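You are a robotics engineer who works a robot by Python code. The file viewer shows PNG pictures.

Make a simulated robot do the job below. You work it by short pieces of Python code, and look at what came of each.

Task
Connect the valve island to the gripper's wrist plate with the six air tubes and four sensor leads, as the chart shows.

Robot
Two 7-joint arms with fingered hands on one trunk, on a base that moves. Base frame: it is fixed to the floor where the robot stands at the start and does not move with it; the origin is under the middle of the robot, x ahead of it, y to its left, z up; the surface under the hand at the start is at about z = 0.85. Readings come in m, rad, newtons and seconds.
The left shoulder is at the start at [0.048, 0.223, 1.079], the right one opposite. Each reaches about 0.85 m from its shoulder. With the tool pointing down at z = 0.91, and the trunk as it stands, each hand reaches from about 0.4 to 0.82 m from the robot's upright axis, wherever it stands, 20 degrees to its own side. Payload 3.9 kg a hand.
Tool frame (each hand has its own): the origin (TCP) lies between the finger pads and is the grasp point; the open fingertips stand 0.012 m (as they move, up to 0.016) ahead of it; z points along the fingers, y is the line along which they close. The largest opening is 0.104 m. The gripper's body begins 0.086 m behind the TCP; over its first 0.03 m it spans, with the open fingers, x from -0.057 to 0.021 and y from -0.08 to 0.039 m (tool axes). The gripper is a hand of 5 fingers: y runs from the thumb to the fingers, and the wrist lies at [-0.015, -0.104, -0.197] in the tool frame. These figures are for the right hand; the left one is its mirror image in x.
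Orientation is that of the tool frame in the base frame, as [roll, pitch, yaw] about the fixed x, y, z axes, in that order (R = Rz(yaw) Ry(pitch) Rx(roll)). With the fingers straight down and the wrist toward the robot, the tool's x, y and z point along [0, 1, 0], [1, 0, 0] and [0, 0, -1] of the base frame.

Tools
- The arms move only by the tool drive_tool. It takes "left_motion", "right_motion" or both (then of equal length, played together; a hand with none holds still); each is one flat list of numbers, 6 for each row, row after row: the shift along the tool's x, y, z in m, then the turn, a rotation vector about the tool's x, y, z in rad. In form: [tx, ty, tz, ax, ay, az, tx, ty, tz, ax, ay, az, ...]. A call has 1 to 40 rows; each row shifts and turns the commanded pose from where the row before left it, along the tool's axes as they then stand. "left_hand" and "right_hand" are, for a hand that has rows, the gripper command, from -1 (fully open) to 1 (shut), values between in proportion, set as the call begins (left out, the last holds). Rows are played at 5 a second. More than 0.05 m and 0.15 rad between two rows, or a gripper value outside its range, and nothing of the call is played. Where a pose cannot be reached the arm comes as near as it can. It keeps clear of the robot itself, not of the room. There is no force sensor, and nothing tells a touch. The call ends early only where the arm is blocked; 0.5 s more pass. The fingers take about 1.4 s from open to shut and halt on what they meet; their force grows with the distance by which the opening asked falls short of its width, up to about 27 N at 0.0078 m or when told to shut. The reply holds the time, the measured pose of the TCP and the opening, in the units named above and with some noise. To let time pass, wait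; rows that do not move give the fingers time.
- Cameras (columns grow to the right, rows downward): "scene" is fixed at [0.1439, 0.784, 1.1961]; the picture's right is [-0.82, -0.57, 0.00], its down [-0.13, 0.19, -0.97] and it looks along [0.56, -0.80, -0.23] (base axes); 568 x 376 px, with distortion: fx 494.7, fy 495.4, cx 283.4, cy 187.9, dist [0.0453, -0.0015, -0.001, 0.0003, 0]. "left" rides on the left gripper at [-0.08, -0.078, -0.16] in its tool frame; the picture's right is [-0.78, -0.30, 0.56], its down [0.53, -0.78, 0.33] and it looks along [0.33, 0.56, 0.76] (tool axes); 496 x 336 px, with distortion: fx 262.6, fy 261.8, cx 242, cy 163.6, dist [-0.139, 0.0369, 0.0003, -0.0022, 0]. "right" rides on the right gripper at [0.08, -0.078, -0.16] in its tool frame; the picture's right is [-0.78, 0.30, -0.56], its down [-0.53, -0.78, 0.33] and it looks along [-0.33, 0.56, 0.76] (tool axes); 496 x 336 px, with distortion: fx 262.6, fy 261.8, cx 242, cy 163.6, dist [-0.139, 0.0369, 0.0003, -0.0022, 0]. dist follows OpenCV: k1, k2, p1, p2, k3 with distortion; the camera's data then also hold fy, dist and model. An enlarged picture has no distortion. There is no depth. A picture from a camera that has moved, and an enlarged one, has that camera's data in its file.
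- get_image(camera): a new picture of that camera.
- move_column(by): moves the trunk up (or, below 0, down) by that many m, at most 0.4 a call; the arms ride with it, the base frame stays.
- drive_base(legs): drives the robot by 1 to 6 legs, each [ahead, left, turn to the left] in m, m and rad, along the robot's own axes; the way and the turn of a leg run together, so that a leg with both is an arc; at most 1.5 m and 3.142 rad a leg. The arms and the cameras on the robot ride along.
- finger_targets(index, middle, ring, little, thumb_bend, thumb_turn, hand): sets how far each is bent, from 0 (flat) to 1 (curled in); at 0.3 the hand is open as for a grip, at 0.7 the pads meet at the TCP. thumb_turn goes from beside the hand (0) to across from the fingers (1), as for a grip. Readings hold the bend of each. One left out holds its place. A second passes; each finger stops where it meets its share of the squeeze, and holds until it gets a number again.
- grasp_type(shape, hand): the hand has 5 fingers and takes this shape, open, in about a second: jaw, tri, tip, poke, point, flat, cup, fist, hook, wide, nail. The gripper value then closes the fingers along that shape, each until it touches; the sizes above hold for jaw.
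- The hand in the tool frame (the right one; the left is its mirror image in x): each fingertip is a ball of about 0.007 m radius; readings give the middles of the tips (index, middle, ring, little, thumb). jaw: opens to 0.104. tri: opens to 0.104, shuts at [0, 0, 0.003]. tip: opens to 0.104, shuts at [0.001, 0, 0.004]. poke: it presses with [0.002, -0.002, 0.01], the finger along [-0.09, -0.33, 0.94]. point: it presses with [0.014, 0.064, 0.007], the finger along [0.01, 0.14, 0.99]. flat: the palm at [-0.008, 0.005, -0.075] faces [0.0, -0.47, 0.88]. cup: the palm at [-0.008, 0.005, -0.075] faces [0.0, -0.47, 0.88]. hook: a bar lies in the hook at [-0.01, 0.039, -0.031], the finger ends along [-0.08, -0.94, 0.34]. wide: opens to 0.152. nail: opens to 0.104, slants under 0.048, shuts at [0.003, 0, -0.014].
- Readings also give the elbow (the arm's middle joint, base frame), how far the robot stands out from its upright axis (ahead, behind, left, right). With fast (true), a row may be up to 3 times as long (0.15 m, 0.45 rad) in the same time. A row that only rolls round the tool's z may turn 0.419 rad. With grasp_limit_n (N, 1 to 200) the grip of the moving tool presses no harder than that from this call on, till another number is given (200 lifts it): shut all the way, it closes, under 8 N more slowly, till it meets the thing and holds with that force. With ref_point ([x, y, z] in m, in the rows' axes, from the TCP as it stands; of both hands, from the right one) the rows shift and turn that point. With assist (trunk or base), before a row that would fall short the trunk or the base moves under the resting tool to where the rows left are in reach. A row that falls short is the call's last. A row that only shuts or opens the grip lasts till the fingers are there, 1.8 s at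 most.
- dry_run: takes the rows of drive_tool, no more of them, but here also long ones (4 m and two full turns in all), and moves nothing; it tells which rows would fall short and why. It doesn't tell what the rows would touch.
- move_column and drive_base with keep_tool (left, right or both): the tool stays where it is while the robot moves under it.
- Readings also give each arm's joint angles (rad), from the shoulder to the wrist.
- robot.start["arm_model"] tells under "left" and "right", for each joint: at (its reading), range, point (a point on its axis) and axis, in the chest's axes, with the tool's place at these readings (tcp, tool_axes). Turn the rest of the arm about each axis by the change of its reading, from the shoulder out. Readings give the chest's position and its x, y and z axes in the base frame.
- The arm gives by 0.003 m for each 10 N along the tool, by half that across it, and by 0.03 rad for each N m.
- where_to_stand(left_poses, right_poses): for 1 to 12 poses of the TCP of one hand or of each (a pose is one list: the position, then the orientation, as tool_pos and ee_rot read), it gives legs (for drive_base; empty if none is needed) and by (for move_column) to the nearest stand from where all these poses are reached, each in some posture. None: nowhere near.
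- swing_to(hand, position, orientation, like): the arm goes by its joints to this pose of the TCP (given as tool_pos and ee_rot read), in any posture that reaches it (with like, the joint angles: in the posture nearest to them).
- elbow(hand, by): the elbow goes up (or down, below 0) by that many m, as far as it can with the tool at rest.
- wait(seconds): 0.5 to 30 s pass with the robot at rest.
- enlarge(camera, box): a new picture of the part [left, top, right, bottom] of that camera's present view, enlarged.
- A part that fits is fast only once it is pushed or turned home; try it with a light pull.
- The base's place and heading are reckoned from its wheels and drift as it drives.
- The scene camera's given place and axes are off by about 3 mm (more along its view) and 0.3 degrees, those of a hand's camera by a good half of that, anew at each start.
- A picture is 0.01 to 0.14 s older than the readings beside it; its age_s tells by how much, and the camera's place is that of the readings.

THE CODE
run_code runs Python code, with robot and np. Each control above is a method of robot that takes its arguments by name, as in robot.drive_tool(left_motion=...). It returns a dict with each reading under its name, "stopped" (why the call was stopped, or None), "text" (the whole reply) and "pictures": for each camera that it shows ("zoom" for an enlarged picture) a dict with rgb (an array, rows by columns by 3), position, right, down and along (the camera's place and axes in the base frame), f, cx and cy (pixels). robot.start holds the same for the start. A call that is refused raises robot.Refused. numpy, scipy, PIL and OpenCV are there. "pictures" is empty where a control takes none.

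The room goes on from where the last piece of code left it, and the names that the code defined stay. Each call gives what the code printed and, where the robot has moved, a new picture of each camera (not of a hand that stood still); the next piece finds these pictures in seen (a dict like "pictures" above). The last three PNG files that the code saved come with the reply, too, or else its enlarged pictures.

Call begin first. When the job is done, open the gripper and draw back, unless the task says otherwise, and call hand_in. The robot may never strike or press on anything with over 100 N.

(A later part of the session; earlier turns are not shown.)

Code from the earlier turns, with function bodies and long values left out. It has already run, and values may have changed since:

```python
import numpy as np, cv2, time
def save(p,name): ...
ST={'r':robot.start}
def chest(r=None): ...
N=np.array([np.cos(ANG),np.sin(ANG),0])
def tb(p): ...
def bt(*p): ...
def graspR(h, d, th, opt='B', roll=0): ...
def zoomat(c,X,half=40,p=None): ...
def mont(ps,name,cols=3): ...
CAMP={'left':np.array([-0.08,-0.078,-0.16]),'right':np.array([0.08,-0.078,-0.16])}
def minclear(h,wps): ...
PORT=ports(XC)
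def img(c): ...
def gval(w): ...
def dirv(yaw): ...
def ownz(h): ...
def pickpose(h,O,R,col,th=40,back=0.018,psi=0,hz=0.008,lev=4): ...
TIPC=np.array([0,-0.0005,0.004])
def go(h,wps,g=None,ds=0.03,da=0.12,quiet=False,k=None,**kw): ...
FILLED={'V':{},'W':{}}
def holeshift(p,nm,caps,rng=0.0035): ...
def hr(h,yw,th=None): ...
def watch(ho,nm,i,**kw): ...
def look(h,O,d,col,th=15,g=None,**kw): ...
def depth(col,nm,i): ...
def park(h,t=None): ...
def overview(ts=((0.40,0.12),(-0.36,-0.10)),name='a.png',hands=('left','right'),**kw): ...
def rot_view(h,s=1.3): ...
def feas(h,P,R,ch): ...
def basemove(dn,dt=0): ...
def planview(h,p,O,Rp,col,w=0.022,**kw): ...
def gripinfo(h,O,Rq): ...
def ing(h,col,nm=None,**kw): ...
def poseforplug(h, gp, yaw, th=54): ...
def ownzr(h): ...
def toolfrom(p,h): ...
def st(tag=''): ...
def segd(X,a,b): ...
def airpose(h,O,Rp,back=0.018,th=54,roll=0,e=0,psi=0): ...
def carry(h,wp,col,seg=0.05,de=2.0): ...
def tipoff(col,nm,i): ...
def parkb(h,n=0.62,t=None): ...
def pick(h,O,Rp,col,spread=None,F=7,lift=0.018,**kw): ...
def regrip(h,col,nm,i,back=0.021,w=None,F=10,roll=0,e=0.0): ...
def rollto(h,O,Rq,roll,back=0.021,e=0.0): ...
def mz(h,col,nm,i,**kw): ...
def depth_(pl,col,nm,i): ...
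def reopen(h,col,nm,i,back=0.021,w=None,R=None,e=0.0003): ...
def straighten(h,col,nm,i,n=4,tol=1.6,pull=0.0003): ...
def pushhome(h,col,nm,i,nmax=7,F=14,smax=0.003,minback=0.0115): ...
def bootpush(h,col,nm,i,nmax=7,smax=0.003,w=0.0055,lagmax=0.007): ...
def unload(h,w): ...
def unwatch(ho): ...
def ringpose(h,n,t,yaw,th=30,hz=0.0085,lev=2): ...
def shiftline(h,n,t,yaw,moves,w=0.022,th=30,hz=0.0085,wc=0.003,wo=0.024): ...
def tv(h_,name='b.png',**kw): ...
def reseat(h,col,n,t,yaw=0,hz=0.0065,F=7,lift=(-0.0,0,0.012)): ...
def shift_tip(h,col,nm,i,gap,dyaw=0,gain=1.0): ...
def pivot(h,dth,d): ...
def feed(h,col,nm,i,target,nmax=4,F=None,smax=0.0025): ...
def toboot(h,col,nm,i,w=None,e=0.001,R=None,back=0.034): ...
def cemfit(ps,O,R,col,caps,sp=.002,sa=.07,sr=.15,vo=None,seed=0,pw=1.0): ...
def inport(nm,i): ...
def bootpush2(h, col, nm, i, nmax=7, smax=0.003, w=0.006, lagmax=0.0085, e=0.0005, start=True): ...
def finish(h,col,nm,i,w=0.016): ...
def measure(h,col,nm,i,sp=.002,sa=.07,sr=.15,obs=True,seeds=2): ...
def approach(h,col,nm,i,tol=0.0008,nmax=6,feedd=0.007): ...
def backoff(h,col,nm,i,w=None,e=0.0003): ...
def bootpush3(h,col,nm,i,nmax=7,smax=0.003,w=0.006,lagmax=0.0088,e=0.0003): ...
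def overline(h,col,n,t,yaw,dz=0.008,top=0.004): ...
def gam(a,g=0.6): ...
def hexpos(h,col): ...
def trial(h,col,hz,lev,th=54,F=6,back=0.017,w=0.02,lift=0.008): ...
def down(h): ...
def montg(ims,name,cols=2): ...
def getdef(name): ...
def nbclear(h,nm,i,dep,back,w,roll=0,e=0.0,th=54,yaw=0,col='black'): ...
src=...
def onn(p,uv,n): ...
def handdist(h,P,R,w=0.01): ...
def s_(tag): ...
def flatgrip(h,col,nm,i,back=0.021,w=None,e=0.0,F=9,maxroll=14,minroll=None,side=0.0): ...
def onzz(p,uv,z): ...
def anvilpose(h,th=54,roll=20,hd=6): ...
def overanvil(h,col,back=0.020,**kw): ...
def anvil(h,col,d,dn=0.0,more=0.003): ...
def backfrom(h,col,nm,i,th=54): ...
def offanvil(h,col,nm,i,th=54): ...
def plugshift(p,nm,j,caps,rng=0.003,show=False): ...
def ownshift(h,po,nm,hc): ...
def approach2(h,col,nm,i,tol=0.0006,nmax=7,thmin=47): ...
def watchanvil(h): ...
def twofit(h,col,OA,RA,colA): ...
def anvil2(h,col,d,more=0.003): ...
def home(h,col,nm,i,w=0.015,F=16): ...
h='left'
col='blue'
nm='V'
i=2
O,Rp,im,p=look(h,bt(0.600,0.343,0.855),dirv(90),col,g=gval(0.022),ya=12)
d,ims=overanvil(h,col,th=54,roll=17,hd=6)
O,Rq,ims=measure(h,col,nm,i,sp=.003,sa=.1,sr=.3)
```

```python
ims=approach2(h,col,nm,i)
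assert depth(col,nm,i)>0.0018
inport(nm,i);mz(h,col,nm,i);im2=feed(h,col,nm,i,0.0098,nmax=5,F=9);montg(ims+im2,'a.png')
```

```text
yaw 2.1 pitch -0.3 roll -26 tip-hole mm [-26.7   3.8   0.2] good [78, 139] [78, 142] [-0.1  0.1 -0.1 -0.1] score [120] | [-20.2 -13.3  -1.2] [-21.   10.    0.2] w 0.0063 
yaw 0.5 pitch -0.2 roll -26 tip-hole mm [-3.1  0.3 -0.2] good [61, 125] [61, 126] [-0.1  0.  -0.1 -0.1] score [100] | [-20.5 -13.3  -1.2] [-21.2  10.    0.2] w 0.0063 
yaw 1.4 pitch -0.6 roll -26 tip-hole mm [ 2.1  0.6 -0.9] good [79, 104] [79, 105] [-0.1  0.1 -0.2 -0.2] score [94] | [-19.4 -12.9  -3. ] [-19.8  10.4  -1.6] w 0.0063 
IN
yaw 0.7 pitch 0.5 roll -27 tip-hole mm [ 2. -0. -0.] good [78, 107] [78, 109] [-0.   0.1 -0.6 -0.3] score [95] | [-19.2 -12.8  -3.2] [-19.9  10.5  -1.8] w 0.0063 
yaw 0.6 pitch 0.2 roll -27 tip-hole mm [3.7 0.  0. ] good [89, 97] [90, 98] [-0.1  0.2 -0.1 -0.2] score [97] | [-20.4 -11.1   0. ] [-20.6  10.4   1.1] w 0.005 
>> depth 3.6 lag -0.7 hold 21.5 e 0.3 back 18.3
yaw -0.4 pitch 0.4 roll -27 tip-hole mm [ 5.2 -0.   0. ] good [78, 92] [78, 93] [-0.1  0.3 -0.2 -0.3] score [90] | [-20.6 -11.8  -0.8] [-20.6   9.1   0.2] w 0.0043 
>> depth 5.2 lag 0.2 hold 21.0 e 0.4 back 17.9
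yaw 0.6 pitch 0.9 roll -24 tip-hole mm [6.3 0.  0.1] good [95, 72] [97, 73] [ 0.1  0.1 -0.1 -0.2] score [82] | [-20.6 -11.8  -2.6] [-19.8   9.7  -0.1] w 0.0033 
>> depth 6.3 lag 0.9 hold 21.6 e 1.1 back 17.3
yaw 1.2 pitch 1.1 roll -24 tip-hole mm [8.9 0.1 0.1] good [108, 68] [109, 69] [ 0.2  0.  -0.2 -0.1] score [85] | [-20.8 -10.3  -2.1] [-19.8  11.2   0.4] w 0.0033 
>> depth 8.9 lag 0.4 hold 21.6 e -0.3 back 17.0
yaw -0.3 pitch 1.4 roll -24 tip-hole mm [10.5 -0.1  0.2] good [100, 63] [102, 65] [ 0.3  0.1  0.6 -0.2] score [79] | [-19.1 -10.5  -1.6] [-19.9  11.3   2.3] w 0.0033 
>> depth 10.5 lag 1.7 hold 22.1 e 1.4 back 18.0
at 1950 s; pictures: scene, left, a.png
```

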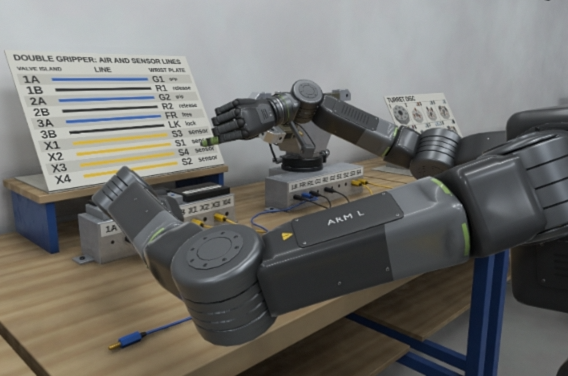

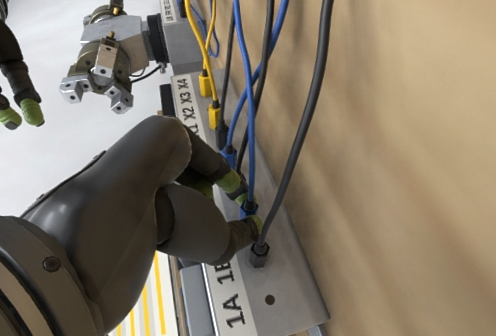

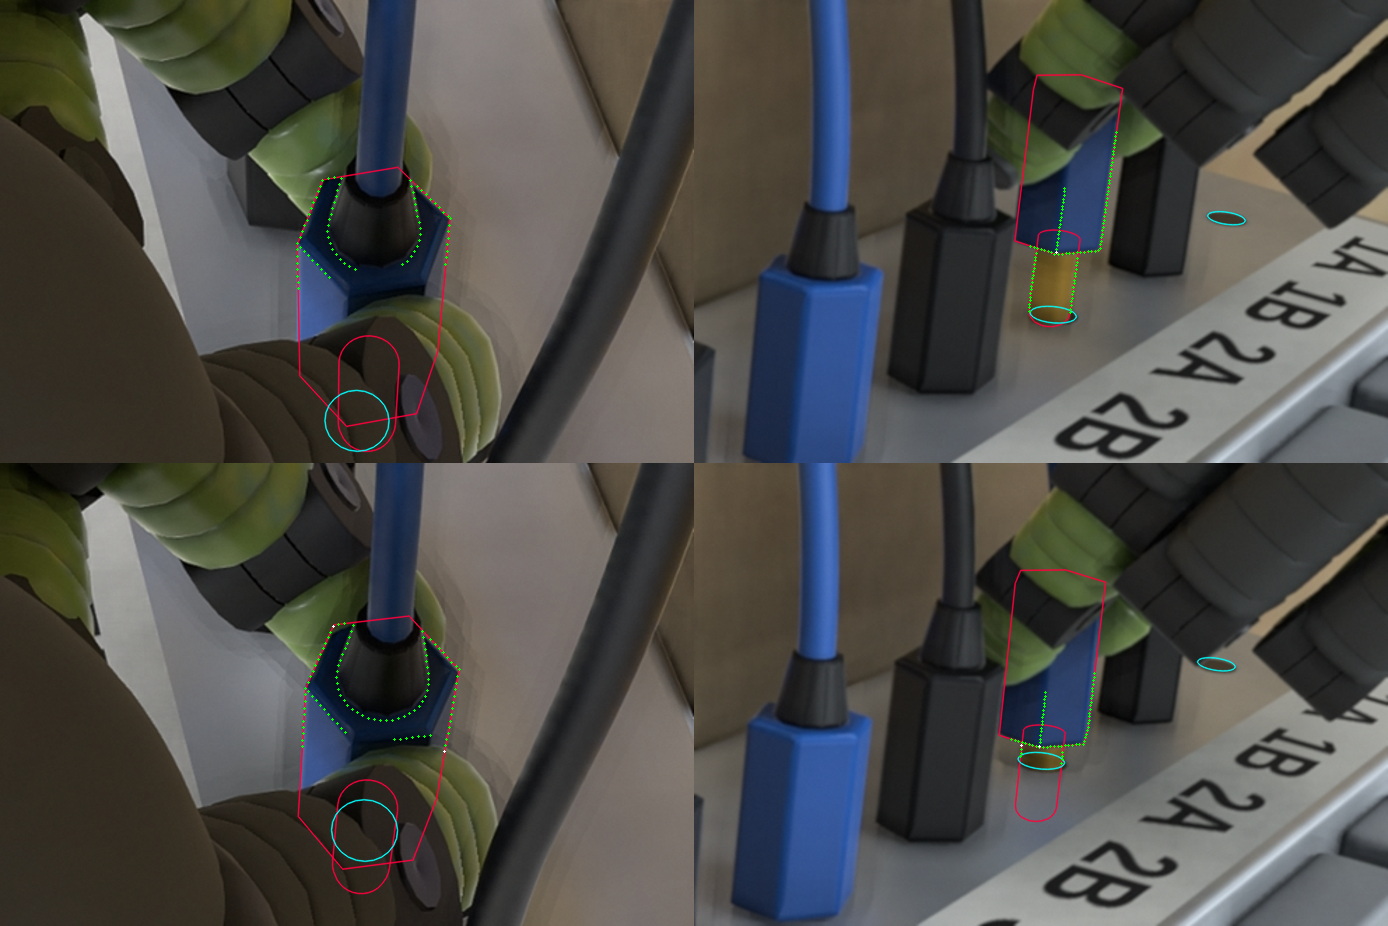

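```python
if home(h,col,nm,i): unwatch('right');park('left');ps=overview(name='b.png')
```

```text
yaw 0.0 pitch -0.7 roll -26 tip-hole mm [11.7  0.  -0.1] good [81, 69] [81, 70] [-0.1  0.1 -0.1 -0.1] score [83] | [-19.3 -11.   -1.1] [-20.7  10.4   0.8] w 0.0042 
>> remaining 4.0 lag 3.3 hold 21.6 e 0.9 back 17.7
yaw -0.2 pitch 0.8 roll -27 tip-hole mm [15.9 -0.1  0.2] good [63, 61] [63, 62] [ 0.1  0.2 -0.4 -0.3] score [69] | [-18.3 -11.9  -1.1] [-20.2   7.7   0.6] w 0.0043 
>> remaining -0.2 lag 1.5 hold 19.8 e 0.4 back 17.3
left (array([ 0.5, -1.9]), [0])
right (array([-0. ,  1.2]), [0])
V 2 O [0.8463 0.3423 0.8867] yaw 1.0 pitch -0.2 roll -27 front-face mm [-0.2 -0.  -0. ] [182, 176] [191, 187] [ 0.  0.  0. -0.]
{'V': {6: 'yellow', 4: 'blue', 8: 'yellow', 3: 'black', 5: 'black', 1: 'black', 2: 'blue'}, 'W': {1: 'blue', 9: 'yellow', 8: 'yellow', 4: 'black', 2: 'black', 0: 'black'}}
at 1979 s; pictures: scene, right, left, c.png, a.png, b.png
```

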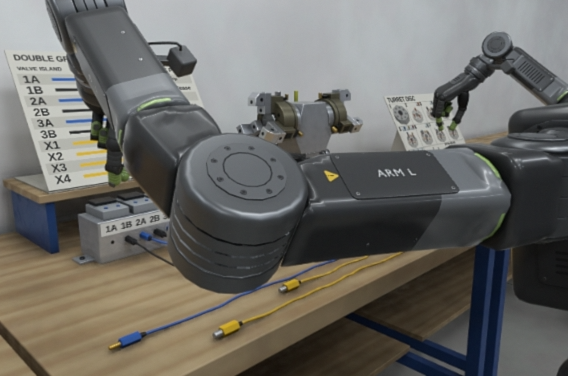

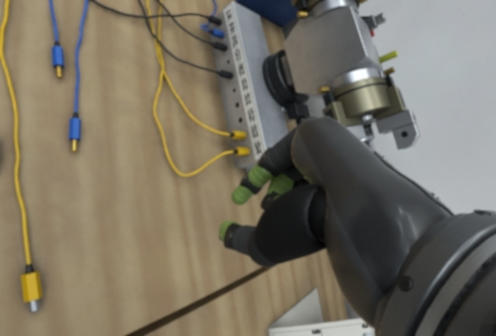

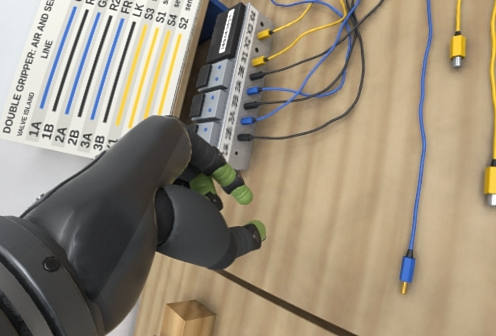

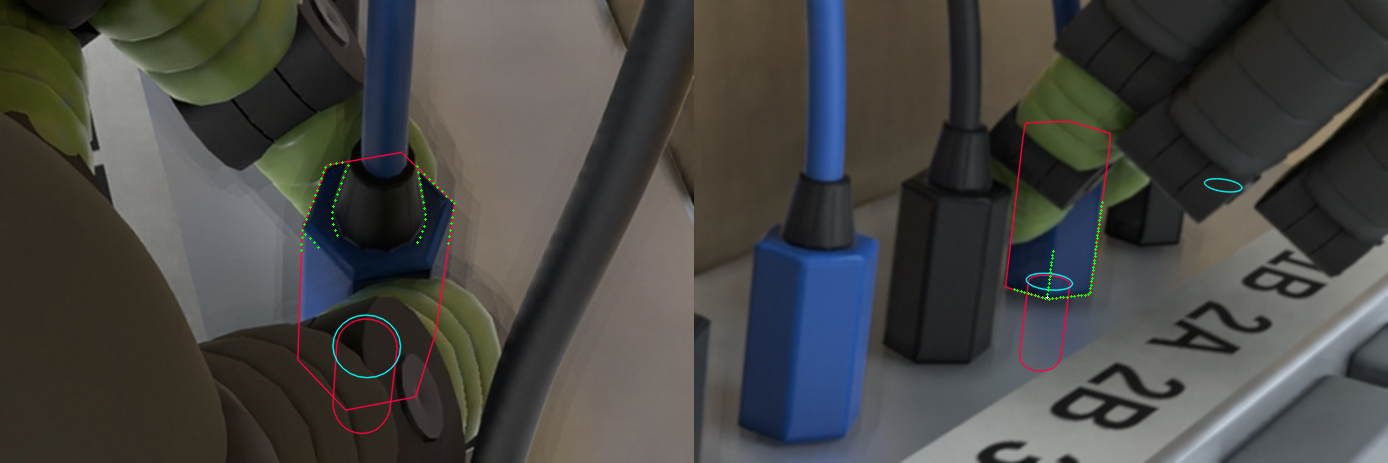

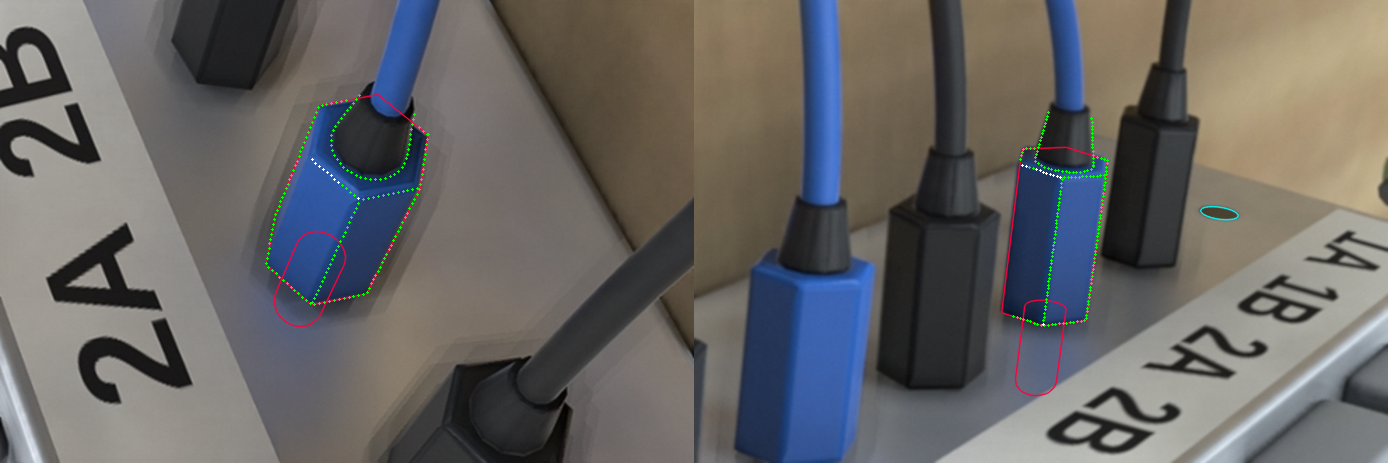

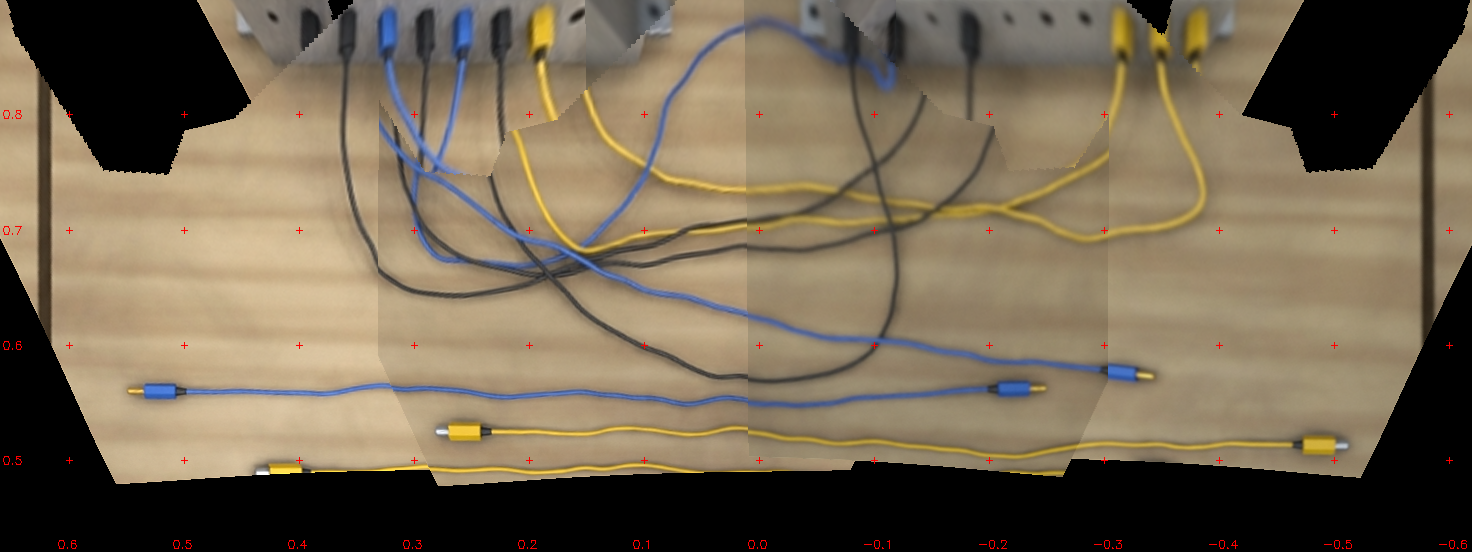

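```python
print(getdef('chest'),getdef('ikq3')[:600])
ch0=chest();print(tb(ch0[0]),tb(np.r_[ST['r']['robot x, y, heading'][:2],0]))
def fe(h,n,t,yw,db,col='blue',roll=0,dz=0):
    R=graspR(h,dirv(yw),54,roll=roll);P=bt(n,t,0.856+dz)-R@TIPC;return feas(h,P,R,(ch0[0]+N*db,ch0[1]))
for nme,a in dict(b2R=('right',0.577,-0.31,-98),b3R=('right',0.562,-0.215,-90),b3L=('left',0.558,0.517,90),y3L=('left',0.525,0.252,90),y3R=('right',0.515,-0.48,-90),y4L=('left',0.488,0.41,90),y4R=('right',0.49,-0.335,-90),W=('right',0.828,-0.24,0),V=('left',0.828,0.40,0),V9=('left',0.828,0.13,0)).items():
    print(nme,[(lambda f:f and float(f[0]))(fe(*a,db)) for db in (0,-0.04,-0.08,-0.12)])
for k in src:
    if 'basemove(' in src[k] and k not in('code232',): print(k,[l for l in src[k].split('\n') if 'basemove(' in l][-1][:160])
```

```text
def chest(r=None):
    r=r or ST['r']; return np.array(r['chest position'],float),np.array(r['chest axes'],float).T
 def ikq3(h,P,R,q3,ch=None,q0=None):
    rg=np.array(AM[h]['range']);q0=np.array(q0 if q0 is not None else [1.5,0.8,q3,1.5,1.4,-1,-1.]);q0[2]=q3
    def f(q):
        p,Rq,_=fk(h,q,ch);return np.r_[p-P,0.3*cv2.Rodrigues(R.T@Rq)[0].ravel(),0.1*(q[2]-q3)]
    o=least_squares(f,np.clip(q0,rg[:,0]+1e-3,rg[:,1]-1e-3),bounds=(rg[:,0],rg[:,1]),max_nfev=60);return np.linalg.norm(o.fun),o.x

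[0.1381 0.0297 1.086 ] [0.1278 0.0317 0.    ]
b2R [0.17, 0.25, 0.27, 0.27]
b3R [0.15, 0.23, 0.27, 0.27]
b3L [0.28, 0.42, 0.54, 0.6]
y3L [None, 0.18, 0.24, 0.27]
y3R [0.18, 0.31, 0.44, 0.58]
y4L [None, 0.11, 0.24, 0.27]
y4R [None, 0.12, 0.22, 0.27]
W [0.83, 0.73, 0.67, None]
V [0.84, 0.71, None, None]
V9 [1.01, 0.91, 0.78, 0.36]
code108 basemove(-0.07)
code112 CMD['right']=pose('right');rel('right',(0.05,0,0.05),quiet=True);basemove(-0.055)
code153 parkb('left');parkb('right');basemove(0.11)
at 1979 s; pictures: none, as the robot has not moved
```

```python
parkb('left');parkb('right');basemove(-0.04)
h='right';col='blue';nm='W';i=5
OA,RA,imA,p=look(h,bt(0.562,-0.234,0.855),dirv(-90),'blue',g=gval(0.022),ya=12)
O,Rp,im,p=look(h,bt(0.574,-0.328,0.855),dirv(-98),col,g=gval(0.022),ya=12)
p2=zoomat(h,O-0.013*Rp[:,0],80)
mont([imA,im,planview(h,p2,O,Rp,col,w=0.021,th=54,hz=0.0045,lev=1.5)],'b.png')
P,R=pickpose(h,O,Rp,col,th=54,hz=0.0045,lev=1.5,back=0.019);print(feas(h,P,R,None),minclear(h,[(P,R)]),tb(P+R@CAMP[h]))
```

```text
base [0.0898 0.0318 0.    ] -0.177
O [ 0.5647 -0.2335  0.855 ] yaw -89.1 pitch 0.0 roll 0 [101] 101 0.03 moved 0.8
O [ 0.5771 -0.3316  0.855 ] yaw -96.8 pitch 0.0 roll 0 [110] 110 0.04 moved 0.4
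(np.float64(0.26), -2.3, np.float64(-1.8)) [('table', (-0.006, 5)), ('plate', (0.216, 4)), ('fix2', (0.23, 4))] [ 0.5229 -0.1237  0.8841]
at 1994 s; pictures: scene, right, left, b.png
```

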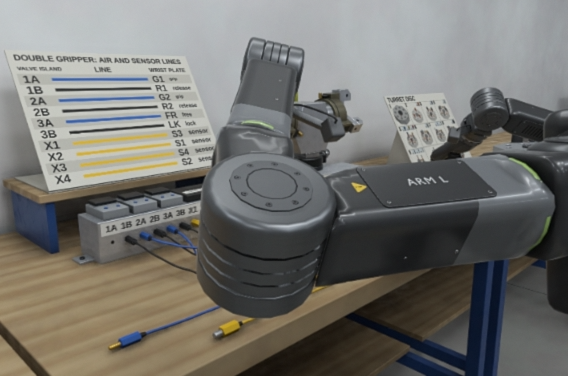

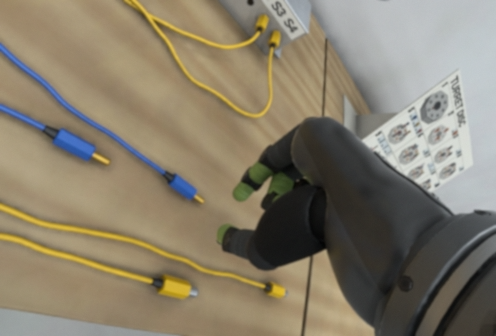

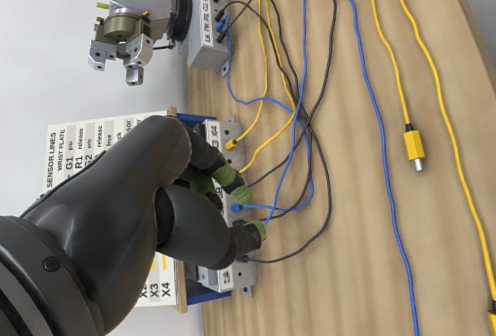

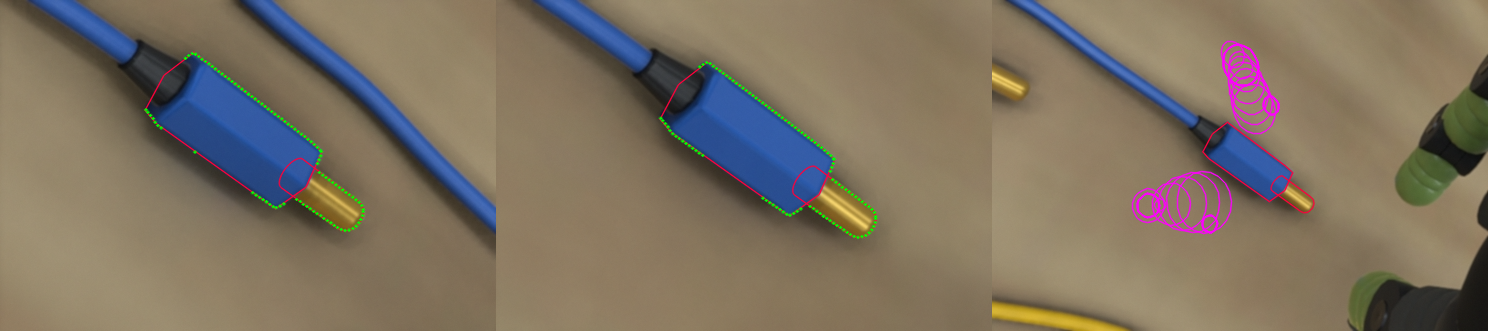

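```python
watchanvil(h)
s=pick(h,O,Rp,col,w=0.021,back=0.0195,hz=0.0048,lev=1.5,th=54,psi=3,lift=0.012,F=6)
carry(h,[(bt(0.61,-0.295,0.90),hr(h,-76)),(bt(0.69,-0.24,0.925),hr(h,-48)),(bt(0.76,-0.15,0.935),hr(h,-22))],col,seg=0.05,de=1.8)
save(gam(rot_view(h),0.8),'b.png')
```

```text
observer [0.7409 0.1727 1.1295]
clear [('W4b', (178.9, 3)), ('W8b', (181.5, 3))] cam [ 0.5132 -0.1265  0.8844]
right at [ 0.5801 -0.3084  0.8573] err mm [ 0.  -0.7 -1.1] deg [0.  0.2 0.3] w 0.0186
[ 0.597  -0.3133  0.8558] [ 0.5611 -0.3105  0.8564] [1.566, 0.843, -1.73, 2.059, 0.401, -1.955, 0.88]
open: e 1.2 flat -28 pitch -0 yaw -2
closed: e 1.6 flat -27 pitch 0 yaw -6
hold 0.0232
lifted: e 2.7 flat 26 pitch -0 yaw -5
[ 0.595 -0.302  0.884] e 2.7 flat 27 pitch 0 yaw -6 q6 -1.834
[ 0.61  -0.295  0.9  ] e 2.5 flat 25 pitch 1 yaw -6 q6 -1.686
[ 0.637 -0.277  0.908] e 2.5 flat 25 pitch 1 yaw -4 q6 -1.513
[ 0.663 -0.258  0.917] e 2.6 flat 28 pitch 1 yaw -4 q6 -1.321
[ 0.69  -0.24   0.925] e 2.7 flat 26 pitch -0 yaw -2 q6 -1.129
[ 0.713 -0.21   0.928] e 2.7 flat 25 pitch -1 yaw -1 q6 -0.956
[ 0.737 -0.18   0.932] e 2.8 flat 25 pitch -0 yaw -1 q6 -0.939
[ 0.76  -0.15   0.935] e 2.9 flat 26 pitch -1 yaw -0 q6 -0.798
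at 2017 s; pictures: scene, right, left, a.png, c.png, b.png
```

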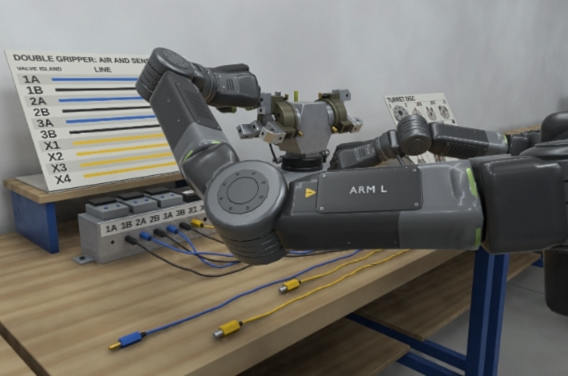

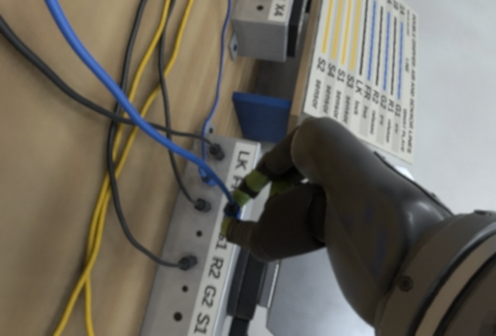

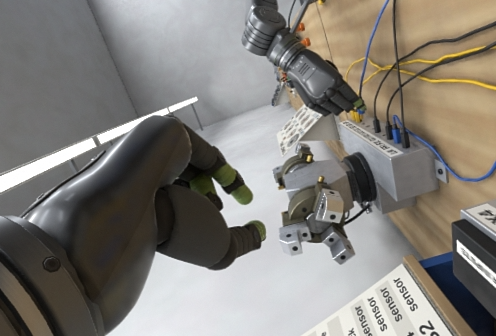

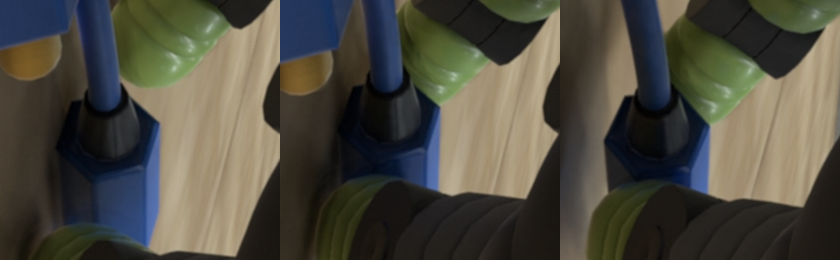

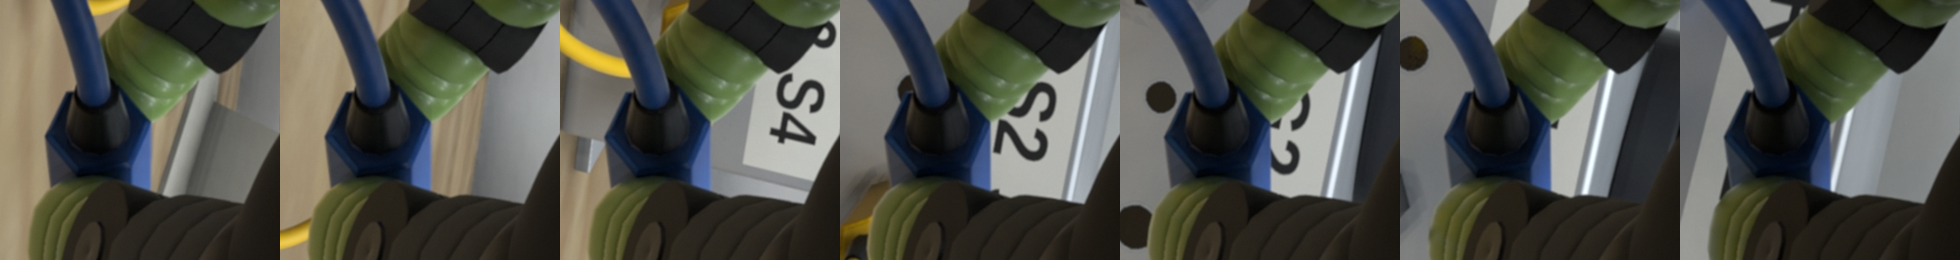

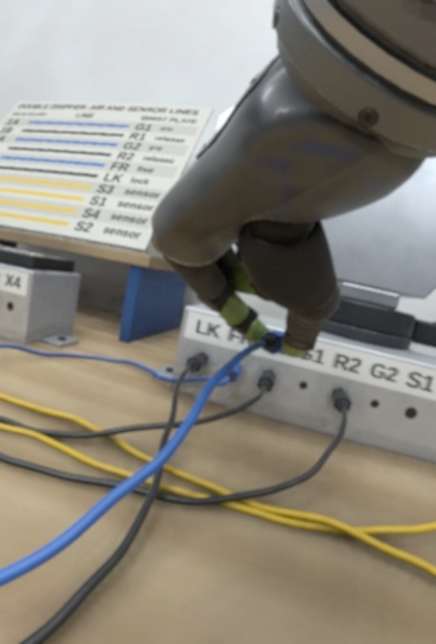

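```python
def refshift(c,p,X,nm,hc):
    hs=holeshift(p,nm,hc)
    if hs: return hs
    p0=img(c);js=sorted(FILLED[nm],key=lambda j:np.linalg.norm(PORT[nm][j]-X))[:2];cs=[]
    for j in js:
        if np.linalg.norm(PORT[nm][j]-X)>0.085: continue
        q=zoomat(c,PORT[nm][j]-0.018*N,30,p0);ps=plugshift(q,nm,j,hc,rng=0.0045)
        if ps: cs.append((ps[0],j))
    if cs: return np.mean([a for a,j in cs],0),['p%d'%j for a,j in cs]
    return holeshift(zoomat(c,X,90),nm,hc)
exec(getdef('freefit').replace("hs=nm and (holeshift(p,nm,hc) or holeshift(zoomat(c,O,90),nm,hc))","hs=nm and refshift(c,p,O,nm,hc)"))
d,ims=overanvil(h,col,th=54,roll=16,hd=8);montg(ims,'b.png')
```

```text
hands 0.1779619893113037
[ 0.76  -0.15   0.935] e 2.9 flat 26 pitch -1 yaw 1 q6 -0.798
[ 0.775 -0.118  0.945] e 2.9 flat 25 pitch -1 yaw 1 q6 -0.855
[ 0.79  -0.086  0.955] e 2.9 flat 26 pitch -1 yaw 1 q6 -0.923
right [-3.   3.6] ['p1']
left [-1.1 -1.2] ['p0', 'p1']
O [ 0.8702 -0.0655  0.9482] yaw -5.2 pitch -1.6 roll -11 [133, 58] [157, 69] [ 0.  -0.1 -0.   0. ] [93, 93]
grip: e -0.8 mm, off-flats 19 deg, back 17.2/17.5, sep 23.1
to anvil [ -0.8  -4.2 -14. ] back 17.4
at 2022 s; pictures: scene, right, c.png, b.png
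```

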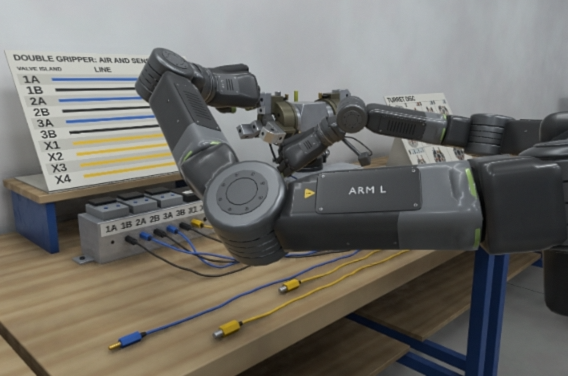

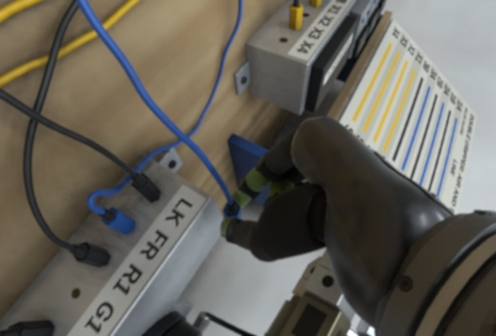

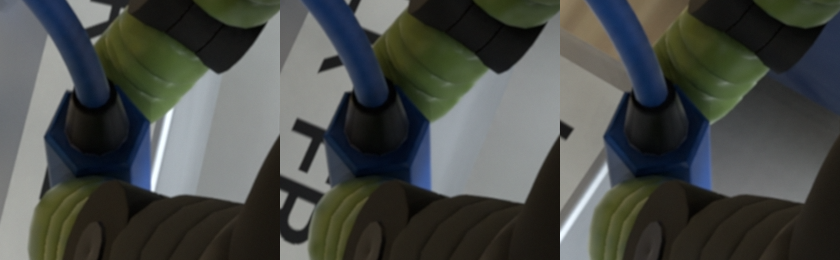

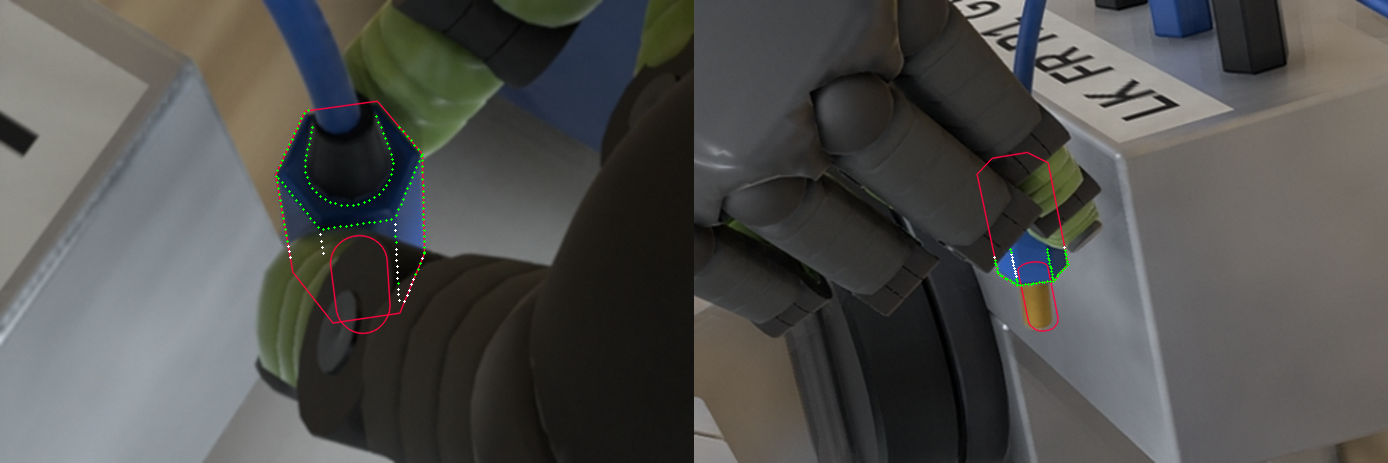

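```python
O,Rq=anvil(h,col,(0.0,-0.0027,-0.0136),dn=0.0,more=0.0035)
```

```text
near e 3.0 flat 26 pitch -2 yaw 4 hold 23.1 [-1.  -0.2 -0.6]
touch e 1.9 flat 24 pitch -2 yaw 3 hold 22.9 [ 0.3 -0.2 -1. ]
eased e 1.4 flat 16 pitch -1 yaw 3 hold 24.5 [ 1.1 -1.1 -1. ]
down e -0.4 flat 14 pitch -2 yaw 5 hold 24.0 [ 1.   0.2 -2.7]
right [-4.2  4.2] ['p1']
left [-1.2 -1.4] ['p0', 'p1']
O [ 0.8704 -0.0667  0.9352] yaw -3.1 pitch -2.4 roll 1 [116, 73] [148, 81] [-0.  -0.1 -0.1  0. ] [89, 89]
grip: e -2.5 mm, off-flats 5 deg, back 17.4/19.0, sep 24.0
at 2027 s; pictures: scene, right, c.png, a.png
```

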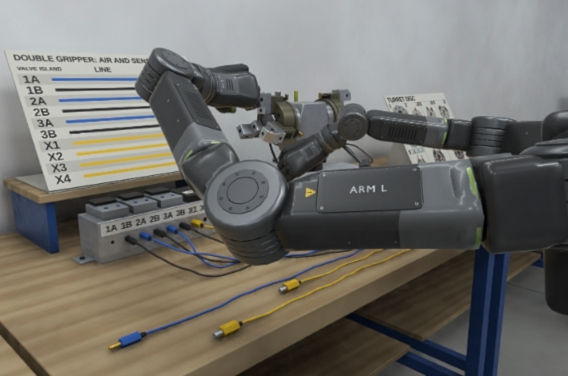

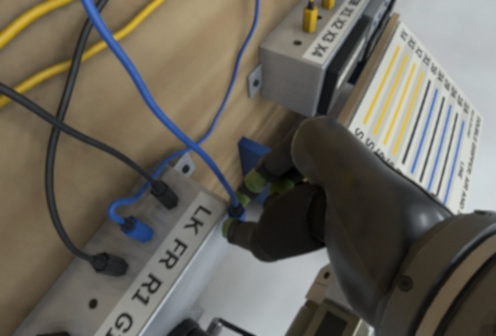

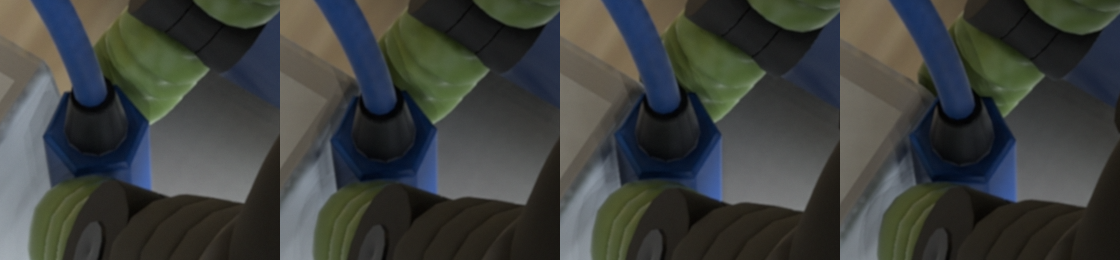

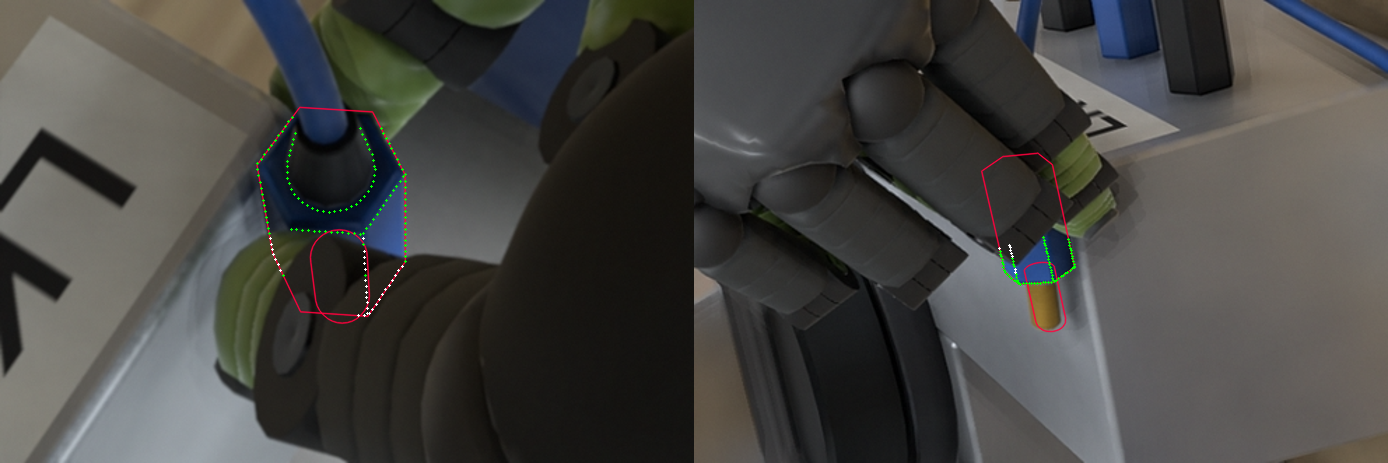

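```python
offanvil(h,col,nm,i,54)
watch('left',nm,i,az=62)
go(h,[(bt(0.783,-0.2375,0.890),hr(h,0,54))],ds=0.008,da=0.05,k=0,quiet=True)
O,Rq,ims=measure(h,col,nm,i,sp=.003,sa=.1,sr=.3);gripinfo(h,O,Rq);montg(ims,'a.png');save(gam(rot_view(h),0.8),'b.png')
```

```text
up [ 0.9  7.4 -1.9  4.4] 0.021803440095544555
[ 0.785 -0.089  0.953] e -0.1 flat 8 pitch 0 yaw 2 q6 -0.827
[ 0.779 -0.139  0.943] e 0.4 flat 5 pitch -0 yaw 2 q6 -0.866
[ 0.774 -0.188  0.934] e 0.5 flat 6 pitch -1 yaw 2 q6 -0.815
[ 0.768 -0.237  0.925] e 0.2 flat 6 pitch -1 yaw 2 q6 -0.822
[ 0.768 -0.238  0.892] e -0.3 flat 1 pitch 2 yaw 3 q6 -0.775
own holes [-0.6  3.2][6, 7] | obs holes [-0.9 -0.4] [5, 6, 7]
O [ 0.8053 -0.2348  0.8868] yaw -3.4 pitch 0.9 roll 26 tip-hole mm [-26.7   1.8   0.2] good [107, 144] [121, 146] [-0.1 -0.1 -0.1  0.1] score [129, 129] spread 0.0
tips in plug [-19.7   6.5  -0.8] [-18.6 -15.6   1.7] w 0.0048
grip: e -0.4 mm, off-flats -3 deg, back 20.1/19.0, sep 22.2
at 2046 s; pictures: scene, right, left, c.png, a.png, b.png
```

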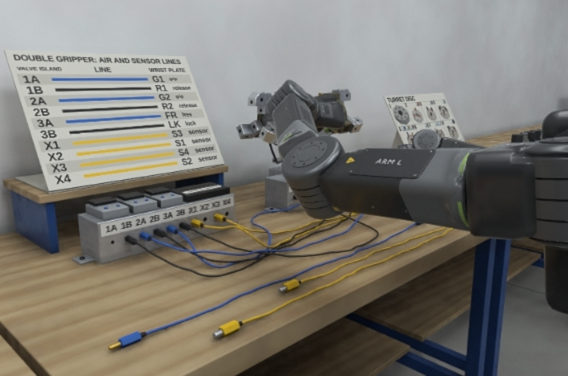

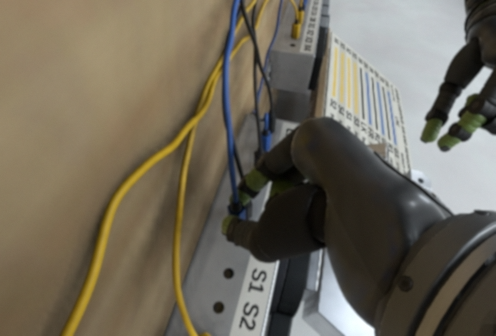

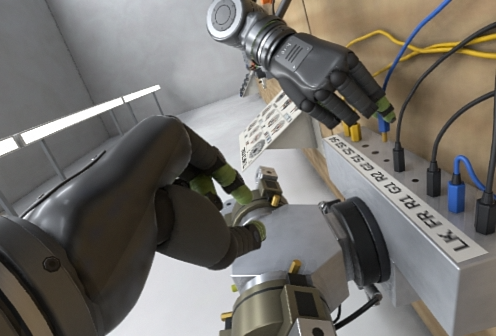

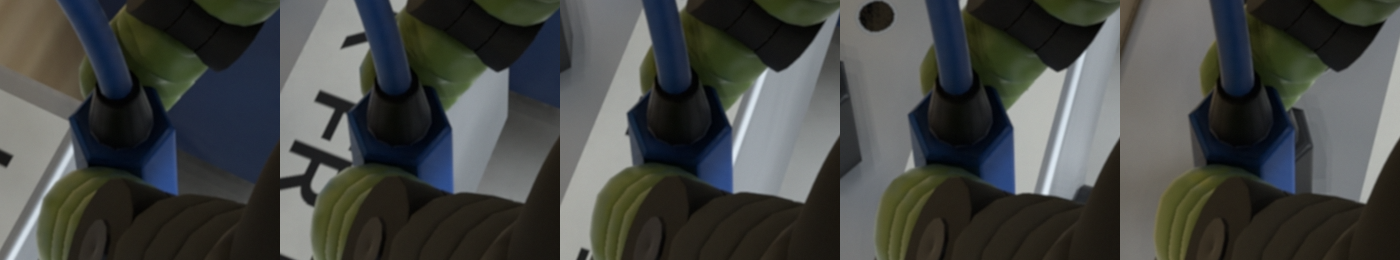

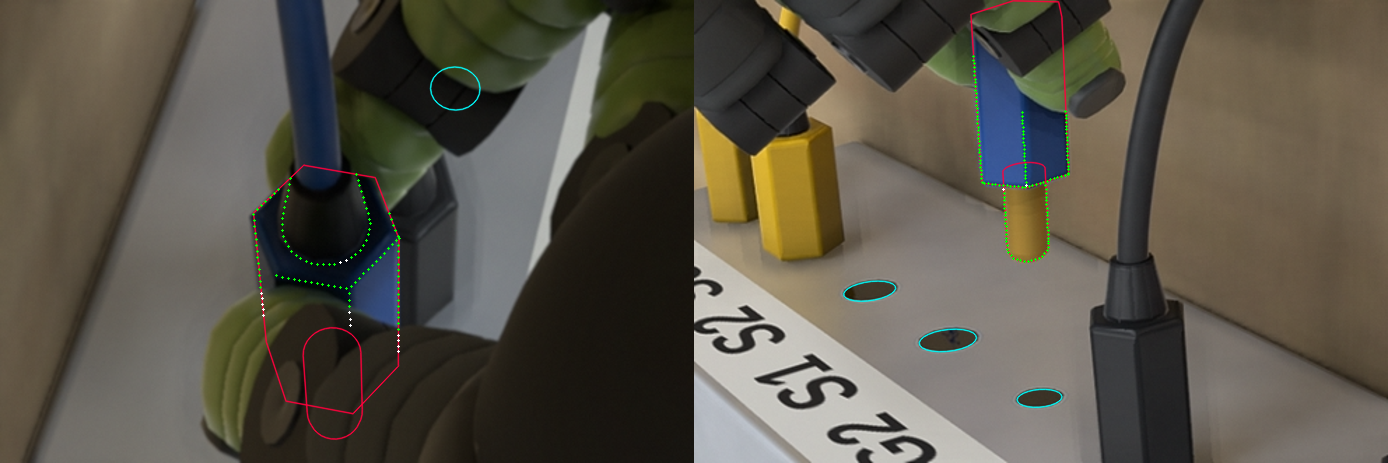

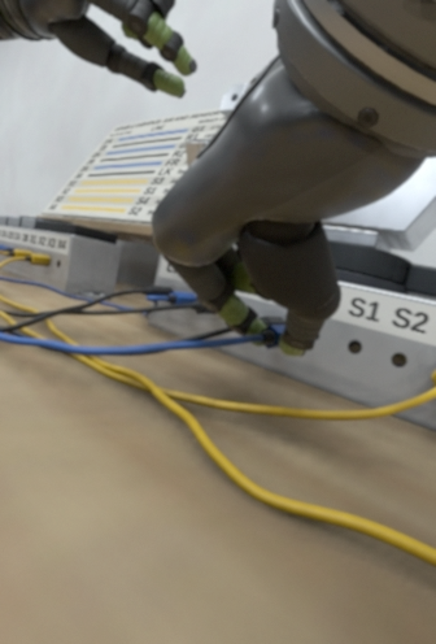

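```python
ims=approach2(h,col,nm,i)
assert depth(col,nm,i)>0.0018
inport(nm,i);mz(h,col,nm,i);im2=feed(h,col,nm,i,0.0098,nmax=5,F=9);montg(ims+im2,'a.png')
```

```text
yaw -3.4 pitch 0.8 roll 26 tip-hole mm [-26.7   1.7   0.2] good [109, 144] [121, 146] [-0.1 -0.1 -0.1  0.1] score [131] | [-19.7   6.5  -0.7] [-18.6 -15.6   1.7] w 0.0048 
yaw -0.7 pitch 0.1 roll 26 tip-hole mm [-2.7  0.4  0.3] good [111, 119] [117, 120] [-0. -0. -0.  0.] score [111] | [-20.3   7.9  -0.8] [-19.1 -14.2   1.6] w 0.0048 
yaw -0.3 pitch 0.5 roll 26 tip-hole mm [2.  0.9 0.4] good [109, 108] [116, 109] [-0.  -0.  -0.1  0. ] score [104] | [-19.5   7.6  -0.7] [-18.4 -14.5   1.7] w 0.0048 
IN
yaw -1.2 pitch 0.0 roll 26 tip-hole mm [ 2. -0.  0.] good [125, 107] [130, 108] [ 0.1 -0.3  0.   0.2] score [109] | [-19.7   8.   -0.6] [-18.3 -14.1   1.8] w 0.0048 
yaw -1.0 pitch -0.6 roll 26 tip-hole mm [ 4. -0. -0.] good [125, 94] [134, 95] [ 0.1 -0.1 -0.1 -0. ] score [104] | [-18.8   7.5  -1. ] [-17.9 -15.    0.5] w 0.0034 
>> depth 4.0 lag 0.5 hold 22.6 e 0.2 back 19.6
yaw 0.1 pitch 0.0 roll 26 tip-hole mm [4.9 0.  0. ] good [105, 90] [115, 91] [ 0.  -0.1 -0.1  0.1] score [94] | [-19.1   7.   -1.7] [-18.9 -14.9  -0.6] w 0.0045 
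>> depth 4.9 lag 2.5 hold 21.9 e 0.8 back 20.2
yaw 0.6 pitch 0.3 roll 26 tip-hole mm [7.9 0.1 0. ] good [102, 86] [111, 87] [ 0.1 -0.1  0.1 -0. ] score [92] | [-18.4   6.2   0.4] [-18.4 -15.6   1.5] w 0.0031 
>> depth 7.9 lag 2.8 hold 21.9 e -0.1 back 21.0
yaw -0.4 pitch -0.0 roll 26 tip-hole mm [ 8.9 -0.  -0. ] good [108, 76] [128, 76] [ 0.1 -0.2  0.1  0.2] score [90] | [-19.3   6.6  -0.3] [-18.9 -15.3   0.7] w 0.0031 
>> depth 8.9 lag 1.9 hold 21.9 e -0.7 back 18.5
yaw -0.1 pitch 0.3 roll 26 tip-hole mm [ 9.8 -0.   0. ] good [109, 69] [120, 70] [ 0.1 -0.2  0.1  0. ] score [87] | [-18.6   7.1   0.5] [-18.3 -14.8   1.6] w 0.0032 
>> depth 9.8 lag 3.5 hold 21.9 e 0.7 back 18.6
at 2052 s; pictures: scene, right, a.png
```

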